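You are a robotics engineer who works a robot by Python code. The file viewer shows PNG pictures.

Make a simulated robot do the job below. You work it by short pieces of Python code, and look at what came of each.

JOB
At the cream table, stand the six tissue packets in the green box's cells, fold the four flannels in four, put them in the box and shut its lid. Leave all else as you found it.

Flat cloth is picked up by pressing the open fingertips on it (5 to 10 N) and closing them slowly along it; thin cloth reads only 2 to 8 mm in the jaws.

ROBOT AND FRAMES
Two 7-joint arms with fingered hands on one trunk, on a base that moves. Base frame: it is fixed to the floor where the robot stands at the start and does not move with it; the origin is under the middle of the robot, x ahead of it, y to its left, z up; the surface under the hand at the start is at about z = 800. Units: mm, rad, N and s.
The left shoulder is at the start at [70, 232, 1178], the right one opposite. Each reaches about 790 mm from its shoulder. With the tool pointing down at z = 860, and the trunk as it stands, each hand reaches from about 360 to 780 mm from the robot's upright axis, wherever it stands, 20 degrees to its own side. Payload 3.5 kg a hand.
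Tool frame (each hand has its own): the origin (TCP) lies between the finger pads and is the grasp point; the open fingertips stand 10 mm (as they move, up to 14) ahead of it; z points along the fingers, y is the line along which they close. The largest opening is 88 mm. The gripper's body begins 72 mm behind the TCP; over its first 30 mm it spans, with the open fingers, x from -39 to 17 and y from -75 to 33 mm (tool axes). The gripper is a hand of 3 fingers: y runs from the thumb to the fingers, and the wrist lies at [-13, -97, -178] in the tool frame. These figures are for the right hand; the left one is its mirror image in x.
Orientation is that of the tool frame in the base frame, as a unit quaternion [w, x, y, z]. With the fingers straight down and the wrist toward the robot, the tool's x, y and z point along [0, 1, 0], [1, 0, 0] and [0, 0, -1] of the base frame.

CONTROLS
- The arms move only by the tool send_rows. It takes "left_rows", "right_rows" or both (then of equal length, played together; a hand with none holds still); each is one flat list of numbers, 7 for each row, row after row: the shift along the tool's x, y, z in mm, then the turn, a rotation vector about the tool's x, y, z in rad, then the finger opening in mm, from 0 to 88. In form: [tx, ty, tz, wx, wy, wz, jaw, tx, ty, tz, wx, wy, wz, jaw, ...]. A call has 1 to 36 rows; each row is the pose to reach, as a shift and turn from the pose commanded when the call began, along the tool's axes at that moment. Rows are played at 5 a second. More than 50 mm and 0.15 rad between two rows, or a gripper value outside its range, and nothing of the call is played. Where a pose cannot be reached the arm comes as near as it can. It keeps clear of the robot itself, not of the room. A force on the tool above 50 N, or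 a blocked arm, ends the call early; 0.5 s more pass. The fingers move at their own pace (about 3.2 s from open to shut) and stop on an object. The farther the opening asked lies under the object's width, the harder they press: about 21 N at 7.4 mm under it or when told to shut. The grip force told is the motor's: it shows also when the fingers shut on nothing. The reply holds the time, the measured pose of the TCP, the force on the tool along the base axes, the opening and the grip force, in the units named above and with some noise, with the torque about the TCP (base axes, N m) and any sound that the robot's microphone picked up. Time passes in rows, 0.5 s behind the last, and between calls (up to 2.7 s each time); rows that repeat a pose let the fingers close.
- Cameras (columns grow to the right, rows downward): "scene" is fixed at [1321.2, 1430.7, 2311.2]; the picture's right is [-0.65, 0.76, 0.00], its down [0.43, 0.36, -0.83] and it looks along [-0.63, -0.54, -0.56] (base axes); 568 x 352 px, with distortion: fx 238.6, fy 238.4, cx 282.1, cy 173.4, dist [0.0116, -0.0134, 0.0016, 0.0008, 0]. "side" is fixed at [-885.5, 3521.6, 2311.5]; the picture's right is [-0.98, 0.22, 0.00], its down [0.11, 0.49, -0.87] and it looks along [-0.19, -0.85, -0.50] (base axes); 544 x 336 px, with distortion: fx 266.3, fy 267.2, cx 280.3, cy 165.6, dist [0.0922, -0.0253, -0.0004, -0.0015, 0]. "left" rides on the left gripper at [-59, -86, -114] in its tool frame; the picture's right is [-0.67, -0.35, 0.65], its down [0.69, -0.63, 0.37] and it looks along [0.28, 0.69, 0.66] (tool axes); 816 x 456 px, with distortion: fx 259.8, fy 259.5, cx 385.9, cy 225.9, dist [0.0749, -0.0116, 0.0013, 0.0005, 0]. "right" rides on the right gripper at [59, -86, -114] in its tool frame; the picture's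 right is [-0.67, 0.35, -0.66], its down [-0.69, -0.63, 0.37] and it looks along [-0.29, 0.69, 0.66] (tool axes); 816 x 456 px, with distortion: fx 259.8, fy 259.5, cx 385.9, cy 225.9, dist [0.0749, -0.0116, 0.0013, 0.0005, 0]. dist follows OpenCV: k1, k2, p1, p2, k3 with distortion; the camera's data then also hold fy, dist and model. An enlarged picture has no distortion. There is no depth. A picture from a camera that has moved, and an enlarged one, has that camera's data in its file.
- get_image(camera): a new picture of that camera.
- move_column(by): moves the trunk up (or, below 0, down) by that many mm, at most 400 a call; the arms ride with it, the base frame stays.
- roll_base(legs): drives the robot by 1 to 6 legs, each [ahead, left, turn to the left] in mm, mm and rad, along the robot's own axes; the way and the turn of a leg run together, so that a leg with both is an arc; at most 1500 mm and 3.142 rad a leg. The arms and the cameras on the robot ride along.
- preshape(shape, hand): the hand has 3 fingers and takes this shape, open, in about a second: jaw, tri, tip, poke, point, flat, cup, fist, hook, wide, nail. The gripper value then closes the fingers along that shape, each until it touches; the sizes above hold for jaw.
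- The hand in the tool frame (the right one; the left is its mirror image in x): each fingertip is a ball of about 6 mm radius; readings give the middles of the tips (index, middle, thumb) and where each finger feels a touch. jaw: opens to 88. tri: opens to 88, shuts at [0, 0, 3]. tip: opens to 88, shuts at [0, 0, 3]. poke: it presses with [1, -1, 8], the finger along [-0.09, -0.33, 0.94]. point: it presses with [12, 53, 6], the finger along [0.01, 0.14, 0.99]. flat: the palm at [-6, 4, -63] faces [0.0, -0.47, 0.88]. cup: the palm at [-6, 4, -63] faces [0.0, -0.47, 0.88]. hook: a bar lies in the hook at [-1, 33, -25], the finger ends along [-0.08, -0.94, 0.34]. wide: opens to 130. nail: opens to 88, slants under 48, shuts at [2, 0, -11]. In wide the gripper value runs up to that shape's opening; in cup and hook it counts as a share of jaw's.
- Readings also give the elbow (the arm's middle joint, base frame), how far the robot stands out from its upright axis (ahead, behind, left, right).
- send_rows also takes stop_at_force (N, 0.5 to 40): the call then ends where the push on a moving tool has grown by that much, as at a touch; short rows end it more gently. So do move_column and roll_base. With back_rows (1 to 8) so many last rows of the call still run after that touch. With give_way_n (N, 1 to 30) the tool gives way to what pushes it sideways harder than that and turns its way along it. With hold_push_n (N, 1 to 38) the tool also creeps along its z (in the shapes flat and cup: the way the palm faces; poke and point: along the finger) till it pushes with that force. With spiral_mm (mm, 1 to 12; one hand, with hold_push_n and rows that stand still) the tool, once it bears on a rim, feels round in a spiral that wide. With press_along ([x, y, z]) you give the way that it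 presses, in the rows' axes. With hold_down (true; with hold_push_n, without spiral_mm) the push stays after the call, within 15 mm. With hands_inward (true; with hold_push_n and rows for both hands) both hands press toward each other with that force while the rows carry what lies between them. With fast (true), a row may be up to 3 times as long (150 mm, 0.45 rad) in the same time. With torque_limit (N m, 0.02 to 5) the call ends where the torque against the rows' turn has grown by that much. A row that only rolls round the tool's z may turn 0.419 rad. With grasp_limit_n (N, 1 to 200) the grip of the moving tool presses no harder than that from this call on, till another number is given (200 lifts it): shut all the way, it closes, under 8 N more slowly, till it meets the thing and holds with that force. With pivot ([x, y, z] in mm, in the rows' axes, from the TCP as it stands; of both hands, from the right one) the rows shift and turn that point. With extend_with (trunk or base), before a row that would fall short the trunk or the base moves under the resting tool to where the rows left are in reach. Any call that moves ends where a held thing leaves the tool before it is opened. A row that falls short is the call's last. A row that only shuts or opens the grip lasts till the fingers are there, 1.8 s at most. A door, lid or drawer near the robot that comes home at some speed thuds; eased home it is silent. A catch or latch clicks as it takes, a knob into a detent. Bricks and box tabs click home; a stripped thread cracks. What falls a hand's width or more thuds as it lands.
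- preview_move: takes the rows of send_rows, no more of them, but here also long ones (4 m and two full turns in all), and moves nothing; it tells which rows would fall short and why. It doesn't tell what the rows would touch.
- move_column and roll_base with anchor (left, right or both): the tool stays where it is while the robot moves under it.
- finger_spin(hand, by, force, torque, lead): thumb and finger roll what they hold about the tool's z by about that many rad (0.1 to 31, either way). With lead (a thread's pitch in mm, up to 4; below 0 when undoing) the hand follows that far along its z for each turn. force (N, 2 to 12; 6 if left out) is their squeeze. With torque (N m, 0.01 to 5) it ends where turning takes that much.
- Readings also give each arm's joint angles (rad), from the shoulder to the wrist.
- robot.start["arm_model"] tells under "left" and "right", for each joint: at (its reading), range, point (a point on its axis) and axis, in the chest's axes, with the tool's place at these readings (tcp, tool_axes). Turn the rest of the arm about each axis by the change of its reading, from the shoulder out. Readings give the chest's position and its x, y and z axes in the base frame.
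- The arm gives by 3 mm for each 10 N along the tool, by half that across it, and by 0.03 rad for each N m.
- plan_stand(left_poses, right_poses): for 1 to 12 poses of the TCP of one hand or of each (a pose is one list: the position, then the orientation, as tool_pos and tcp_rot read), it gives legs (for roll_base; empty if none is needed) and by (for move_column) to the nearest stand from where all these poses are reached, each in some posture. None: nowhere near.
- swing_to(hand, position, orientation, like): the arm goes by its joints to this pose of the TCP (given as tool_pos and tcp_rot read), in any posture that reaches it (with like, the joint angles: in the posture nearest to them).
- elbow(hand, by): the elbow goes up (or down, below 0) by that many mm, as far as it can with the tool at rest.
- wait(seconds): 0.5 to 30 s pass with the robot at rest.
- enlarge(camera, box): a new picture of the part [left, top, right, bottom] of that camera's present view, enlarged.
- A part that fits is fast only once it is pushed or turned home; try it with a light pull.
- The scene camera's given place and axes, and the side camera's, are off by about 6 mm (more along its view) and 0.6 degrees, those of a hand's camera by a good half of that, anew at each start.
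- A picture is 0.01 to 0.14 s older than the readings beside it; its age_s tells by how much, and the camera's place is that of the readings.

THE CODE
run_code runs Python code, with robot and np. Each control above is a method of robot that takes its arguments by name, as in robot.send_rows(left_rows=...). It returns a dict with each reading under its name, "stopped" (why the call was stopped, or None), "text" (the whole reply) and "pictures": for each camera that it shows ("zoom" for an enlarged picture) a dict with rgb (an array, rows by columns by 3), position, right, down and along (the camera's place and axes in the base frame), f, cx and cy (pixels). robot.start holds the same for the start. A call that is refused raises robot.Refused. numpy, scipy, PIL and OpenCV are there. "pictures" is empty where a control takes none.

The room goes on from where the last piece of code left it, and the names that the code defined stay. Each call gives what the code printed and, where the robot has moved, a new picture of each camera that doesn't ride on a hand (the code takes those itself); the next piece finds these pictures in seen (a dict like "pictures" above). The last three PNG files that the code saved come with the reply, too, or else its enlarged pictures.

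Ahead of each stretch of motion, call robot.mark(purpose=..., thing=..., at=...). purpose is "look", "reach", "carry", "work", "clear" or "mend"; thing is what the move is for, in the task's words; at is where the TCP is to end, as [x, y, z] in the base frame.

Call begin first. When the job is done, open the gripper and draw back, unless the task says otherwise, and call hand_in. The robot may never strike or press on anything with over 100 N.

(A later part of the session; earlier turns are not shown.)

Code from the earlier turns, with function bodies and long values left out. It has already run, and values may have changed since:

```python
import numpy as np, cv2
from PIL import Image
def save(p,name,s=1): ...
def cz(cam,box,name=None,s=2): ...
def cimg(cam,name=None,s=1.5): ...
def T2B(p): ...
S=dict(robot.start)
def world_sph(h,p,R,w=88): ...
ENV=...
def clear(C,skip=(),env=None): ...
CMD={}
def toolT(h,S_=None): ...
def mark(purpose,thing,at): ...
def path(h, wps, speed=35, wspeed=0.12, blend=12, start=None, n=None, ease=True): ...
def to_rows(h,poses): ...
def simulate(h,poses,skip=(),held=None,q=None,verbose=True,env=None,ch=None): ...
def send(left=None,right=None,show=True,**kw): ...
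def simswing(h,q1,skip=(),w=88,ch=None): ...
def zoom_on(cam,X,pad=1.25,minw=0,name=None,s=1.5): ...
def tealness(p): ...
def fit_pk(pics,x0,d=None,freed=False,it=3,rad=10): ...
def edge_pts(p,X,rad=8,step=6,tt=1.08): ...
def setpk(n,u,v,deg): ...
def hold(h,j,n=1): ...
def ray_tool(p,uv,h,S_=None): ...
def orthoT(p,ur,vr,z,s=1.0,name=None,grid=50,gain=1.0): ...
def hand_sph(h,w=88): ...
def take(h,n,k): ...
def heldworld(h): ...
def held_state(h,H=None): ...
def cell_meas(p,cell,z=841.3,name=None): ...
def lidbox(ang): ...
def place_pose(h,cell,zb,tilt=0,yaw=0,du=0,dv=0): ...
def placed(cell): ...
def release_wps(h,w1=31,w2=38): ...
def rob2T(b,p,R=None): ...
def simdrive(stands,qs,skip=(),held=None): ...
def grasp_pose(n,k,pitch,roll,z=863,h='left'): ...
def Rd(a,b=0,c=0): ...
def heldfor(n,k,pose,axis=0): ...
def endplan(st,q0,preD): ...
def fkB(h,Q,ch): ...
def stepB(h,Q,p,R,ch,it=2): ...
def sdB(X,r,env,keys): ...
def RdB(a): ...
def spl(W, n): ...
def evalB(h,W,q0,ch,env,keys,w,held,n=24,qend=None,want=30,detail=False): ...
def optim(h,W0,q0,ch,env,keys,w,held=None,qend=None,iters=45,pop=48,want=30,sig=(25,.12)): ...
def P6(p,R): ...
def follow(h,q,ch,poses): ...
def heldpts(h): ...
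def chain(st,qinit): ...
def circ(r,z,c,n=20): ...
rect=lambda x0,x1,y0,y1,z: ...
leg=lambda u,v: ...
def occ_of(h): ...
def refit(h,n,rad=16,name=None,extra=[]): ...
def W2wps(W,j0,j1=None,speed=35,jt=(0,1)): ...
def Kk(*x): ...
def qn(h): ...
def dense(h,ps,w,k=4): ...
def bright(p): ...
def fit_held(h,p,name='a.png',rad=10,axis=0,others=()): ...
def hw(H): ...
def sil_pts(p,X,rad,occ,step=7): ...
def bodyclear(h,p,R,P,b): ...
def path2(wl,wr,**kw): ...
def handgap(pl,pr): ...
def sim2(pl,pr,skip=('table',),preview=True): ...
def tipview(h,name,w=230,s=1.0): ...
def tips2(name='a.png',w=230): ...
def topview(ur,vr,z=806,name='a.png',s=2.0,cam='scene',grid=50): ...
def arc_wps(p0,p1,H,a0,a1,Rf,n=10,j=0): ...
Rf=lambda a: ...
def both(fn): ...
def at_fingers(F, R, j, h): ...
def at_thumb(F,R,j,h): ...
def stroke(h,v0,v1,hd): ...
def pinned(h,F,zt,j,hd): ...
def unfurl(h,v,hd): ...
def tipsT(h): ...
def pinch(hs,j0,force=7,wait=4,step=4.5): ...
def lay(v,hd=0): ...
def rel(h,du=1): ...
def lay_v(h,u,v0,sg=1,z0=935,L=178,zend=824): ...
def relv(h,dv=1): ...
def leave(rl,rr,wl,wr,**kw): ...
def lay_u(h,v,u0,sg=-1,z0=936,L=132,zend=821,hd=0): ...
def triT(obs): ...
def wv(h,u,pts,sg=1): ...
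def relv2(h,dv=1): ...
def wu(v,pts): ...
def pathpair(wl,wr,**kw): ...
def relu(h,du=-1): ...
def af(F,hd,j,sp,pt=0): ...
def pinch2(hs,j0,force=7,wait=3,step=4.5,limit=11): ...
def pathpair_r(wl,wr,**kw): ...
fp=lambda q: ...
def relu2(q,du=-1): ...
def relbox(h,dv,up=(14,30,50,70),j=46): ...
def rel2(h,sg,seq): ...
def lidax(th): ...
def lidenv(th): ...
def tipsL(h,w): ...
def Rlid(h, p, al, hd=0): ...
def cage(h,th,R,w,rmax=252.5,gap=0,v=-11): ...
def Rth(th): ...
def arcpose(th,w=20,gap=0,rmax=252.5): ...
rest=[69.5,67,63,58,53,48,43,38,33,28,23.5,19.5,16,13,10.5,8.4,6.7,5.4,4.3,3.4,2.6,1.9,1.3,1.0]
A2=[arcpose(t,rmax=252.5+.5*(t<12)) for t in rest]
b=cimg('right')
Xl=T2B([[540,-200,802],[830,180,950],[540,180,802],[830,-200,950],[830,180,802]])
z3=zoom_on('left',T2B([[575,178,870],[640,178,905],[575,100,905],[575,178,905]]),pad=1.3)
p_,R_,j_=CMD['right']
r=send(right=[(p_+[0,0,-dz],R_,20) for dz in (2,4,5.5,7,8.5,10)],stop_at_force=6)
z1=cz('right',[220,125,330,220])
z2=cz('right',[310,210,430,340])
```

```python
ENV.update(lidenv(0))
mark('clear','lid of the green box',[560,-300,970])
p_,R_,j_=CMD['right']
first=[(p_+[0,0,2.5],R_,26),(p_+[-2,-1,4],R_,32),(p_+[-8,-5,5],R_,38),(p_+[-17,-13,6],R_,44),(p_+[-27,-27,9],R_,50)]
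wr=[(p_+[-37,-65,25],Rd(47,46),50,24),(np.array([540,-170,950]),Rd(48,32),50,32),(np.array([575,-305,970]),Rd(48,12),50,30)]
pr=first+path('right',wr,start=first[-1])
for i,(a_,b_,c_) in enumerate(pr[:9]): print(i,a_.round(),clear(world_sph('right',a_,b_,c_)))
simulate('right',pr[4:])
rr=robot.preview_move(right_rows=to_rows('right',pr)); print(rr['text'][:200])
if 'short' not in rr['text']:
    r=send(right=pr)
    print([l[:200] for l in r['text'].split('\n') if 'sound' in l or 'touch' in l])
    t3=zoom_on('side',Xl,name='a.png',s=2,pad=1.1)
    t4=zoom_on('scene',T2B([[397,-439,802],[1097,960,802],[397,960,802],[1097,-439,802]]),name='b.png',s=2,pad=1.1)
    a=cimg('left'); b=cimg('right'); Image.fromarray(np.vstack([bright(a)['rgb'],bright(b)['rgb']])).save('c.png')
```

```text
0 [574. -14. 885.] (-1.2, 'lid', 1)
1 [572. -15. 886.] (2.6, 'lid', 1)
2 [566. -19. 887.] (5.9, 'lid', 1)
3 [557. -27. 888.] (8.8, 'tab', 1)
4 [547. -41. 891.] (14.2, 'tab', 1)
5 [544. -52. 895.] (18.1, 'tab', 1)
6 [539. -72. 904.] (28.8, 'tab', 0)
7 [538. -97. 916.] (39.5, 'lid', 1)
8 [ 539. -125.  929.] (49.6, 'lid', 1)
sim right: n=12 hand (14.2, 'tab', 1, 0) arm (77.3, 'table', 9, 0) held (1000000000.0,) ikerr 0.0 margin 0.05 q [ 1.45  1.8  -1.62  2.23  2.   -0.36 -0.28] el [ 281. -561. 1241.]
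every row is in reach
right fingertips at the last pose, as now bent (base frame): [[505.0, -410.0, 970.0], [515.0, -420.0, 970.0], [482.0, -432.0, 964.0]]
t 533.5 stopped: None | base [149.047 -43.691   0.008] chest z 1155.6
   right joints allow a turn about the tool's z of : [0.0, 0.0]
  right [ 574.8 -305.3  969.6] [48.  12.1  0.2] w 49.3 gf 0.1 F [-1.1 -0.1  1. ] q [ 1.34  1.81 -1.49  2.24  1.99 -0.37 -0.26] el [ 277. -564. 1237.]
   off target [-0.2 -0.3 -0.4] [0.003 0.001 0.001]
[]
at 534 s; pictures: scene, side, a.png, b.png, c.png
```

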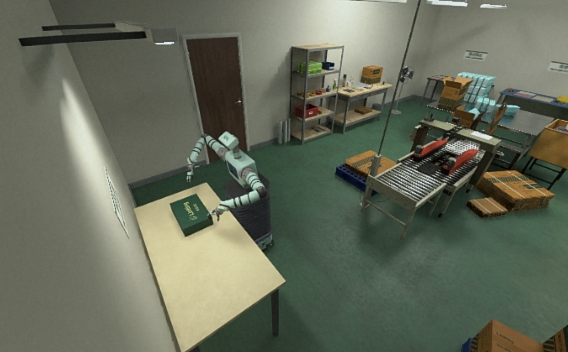

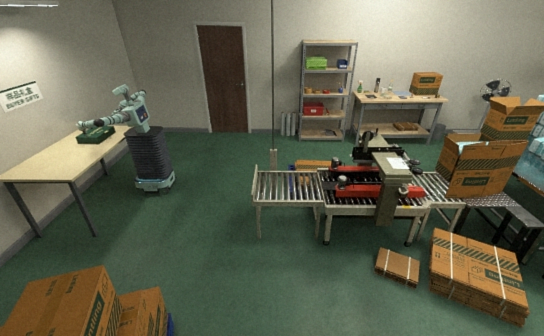

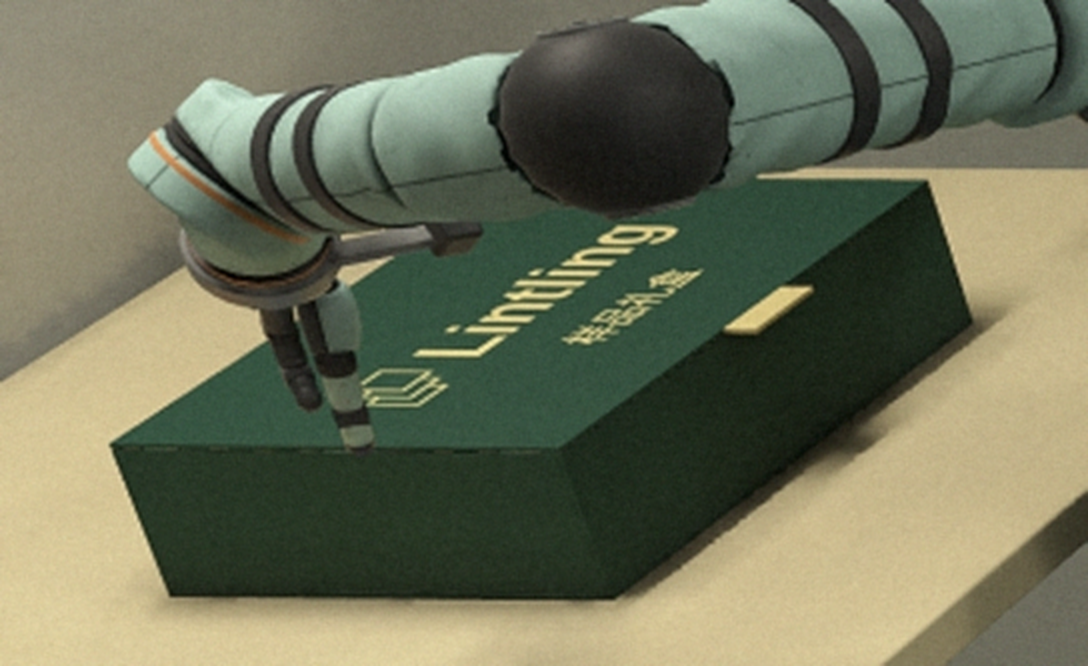

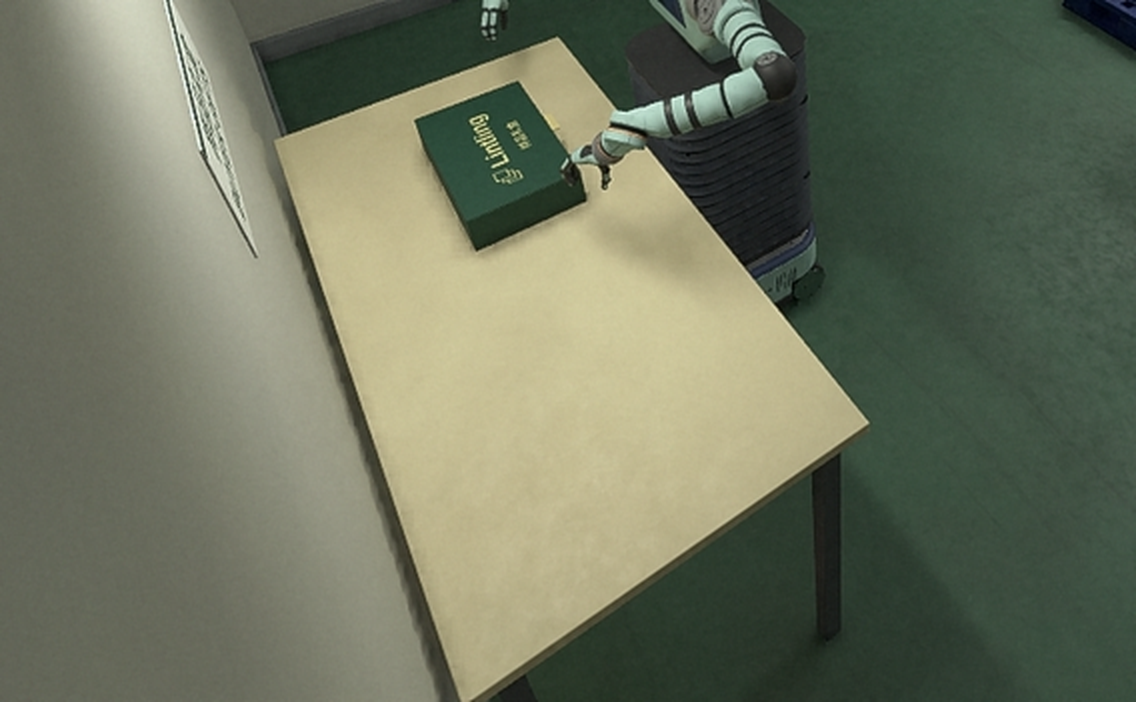

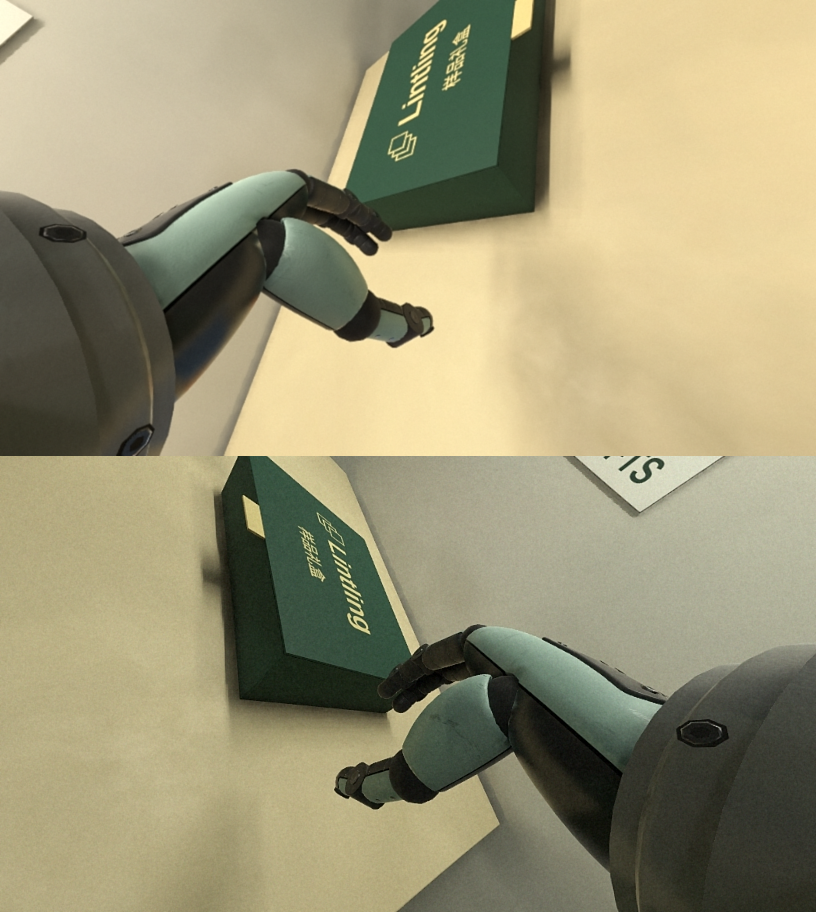

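```python
z1=zoom_on('right',T2B([[578,-201,880],[780,-201,900],[578,-150,895]]),pad=1.2); save(bright(z1),'a.png',1.3)
z2=zoom_on('left',T2B([[578,178,880],[822,178,900],[578,130,895]]),pad=1.2); save(bright(z2),'b.png',1.3)
print(toolT('left')[0],toolT('right')[0],S['left_grip_width'],S['right_grip_width'])
```

```text
[599.652 299.039 965.7  ] [ 574.788 -305.294  969.6  ] 49.6 49.3
at 534 s; pictures: a.png, b.png
```

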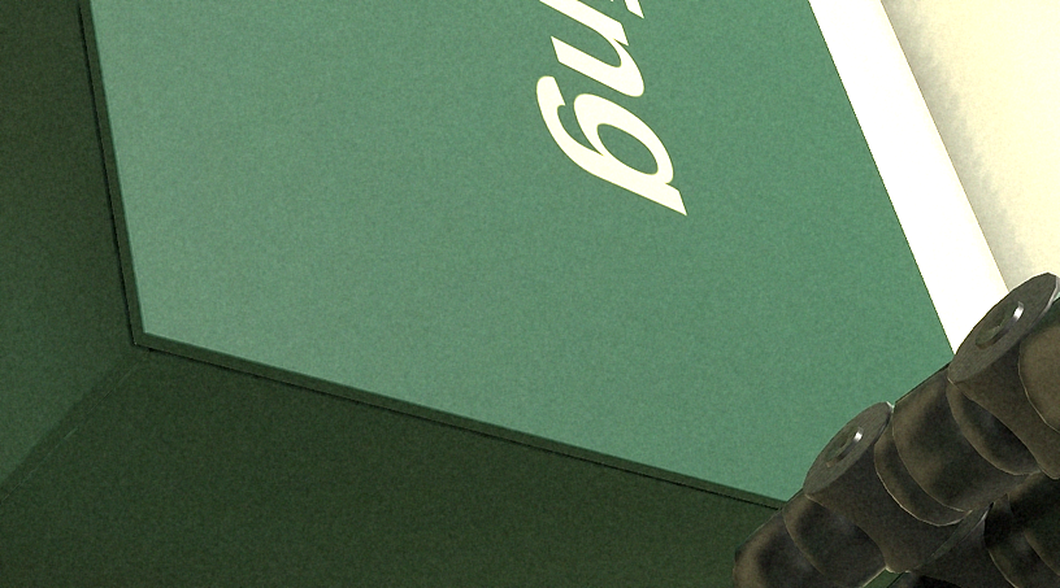

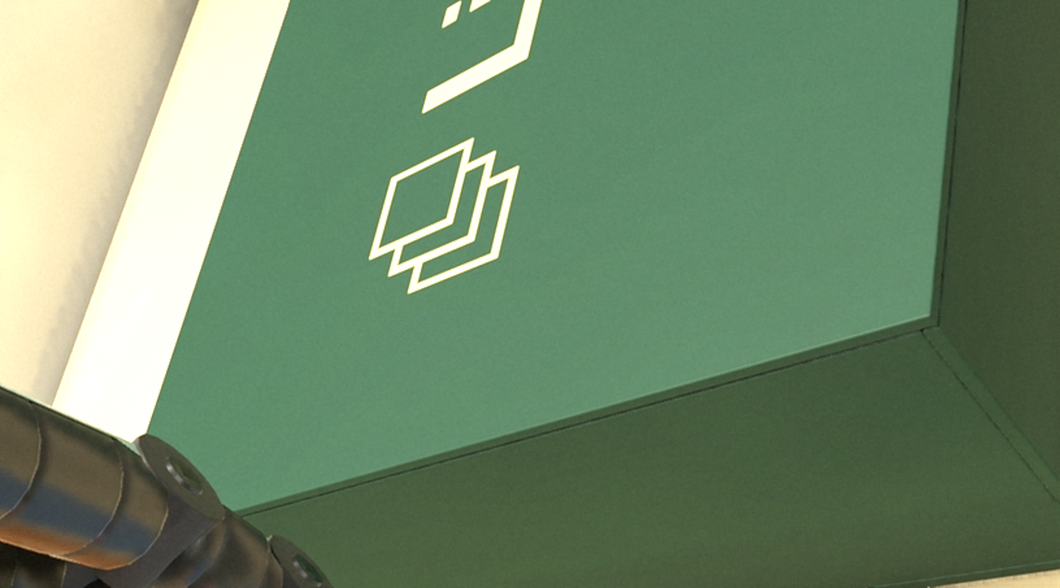

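Request:
hand_in()

```text
Handed in.
```

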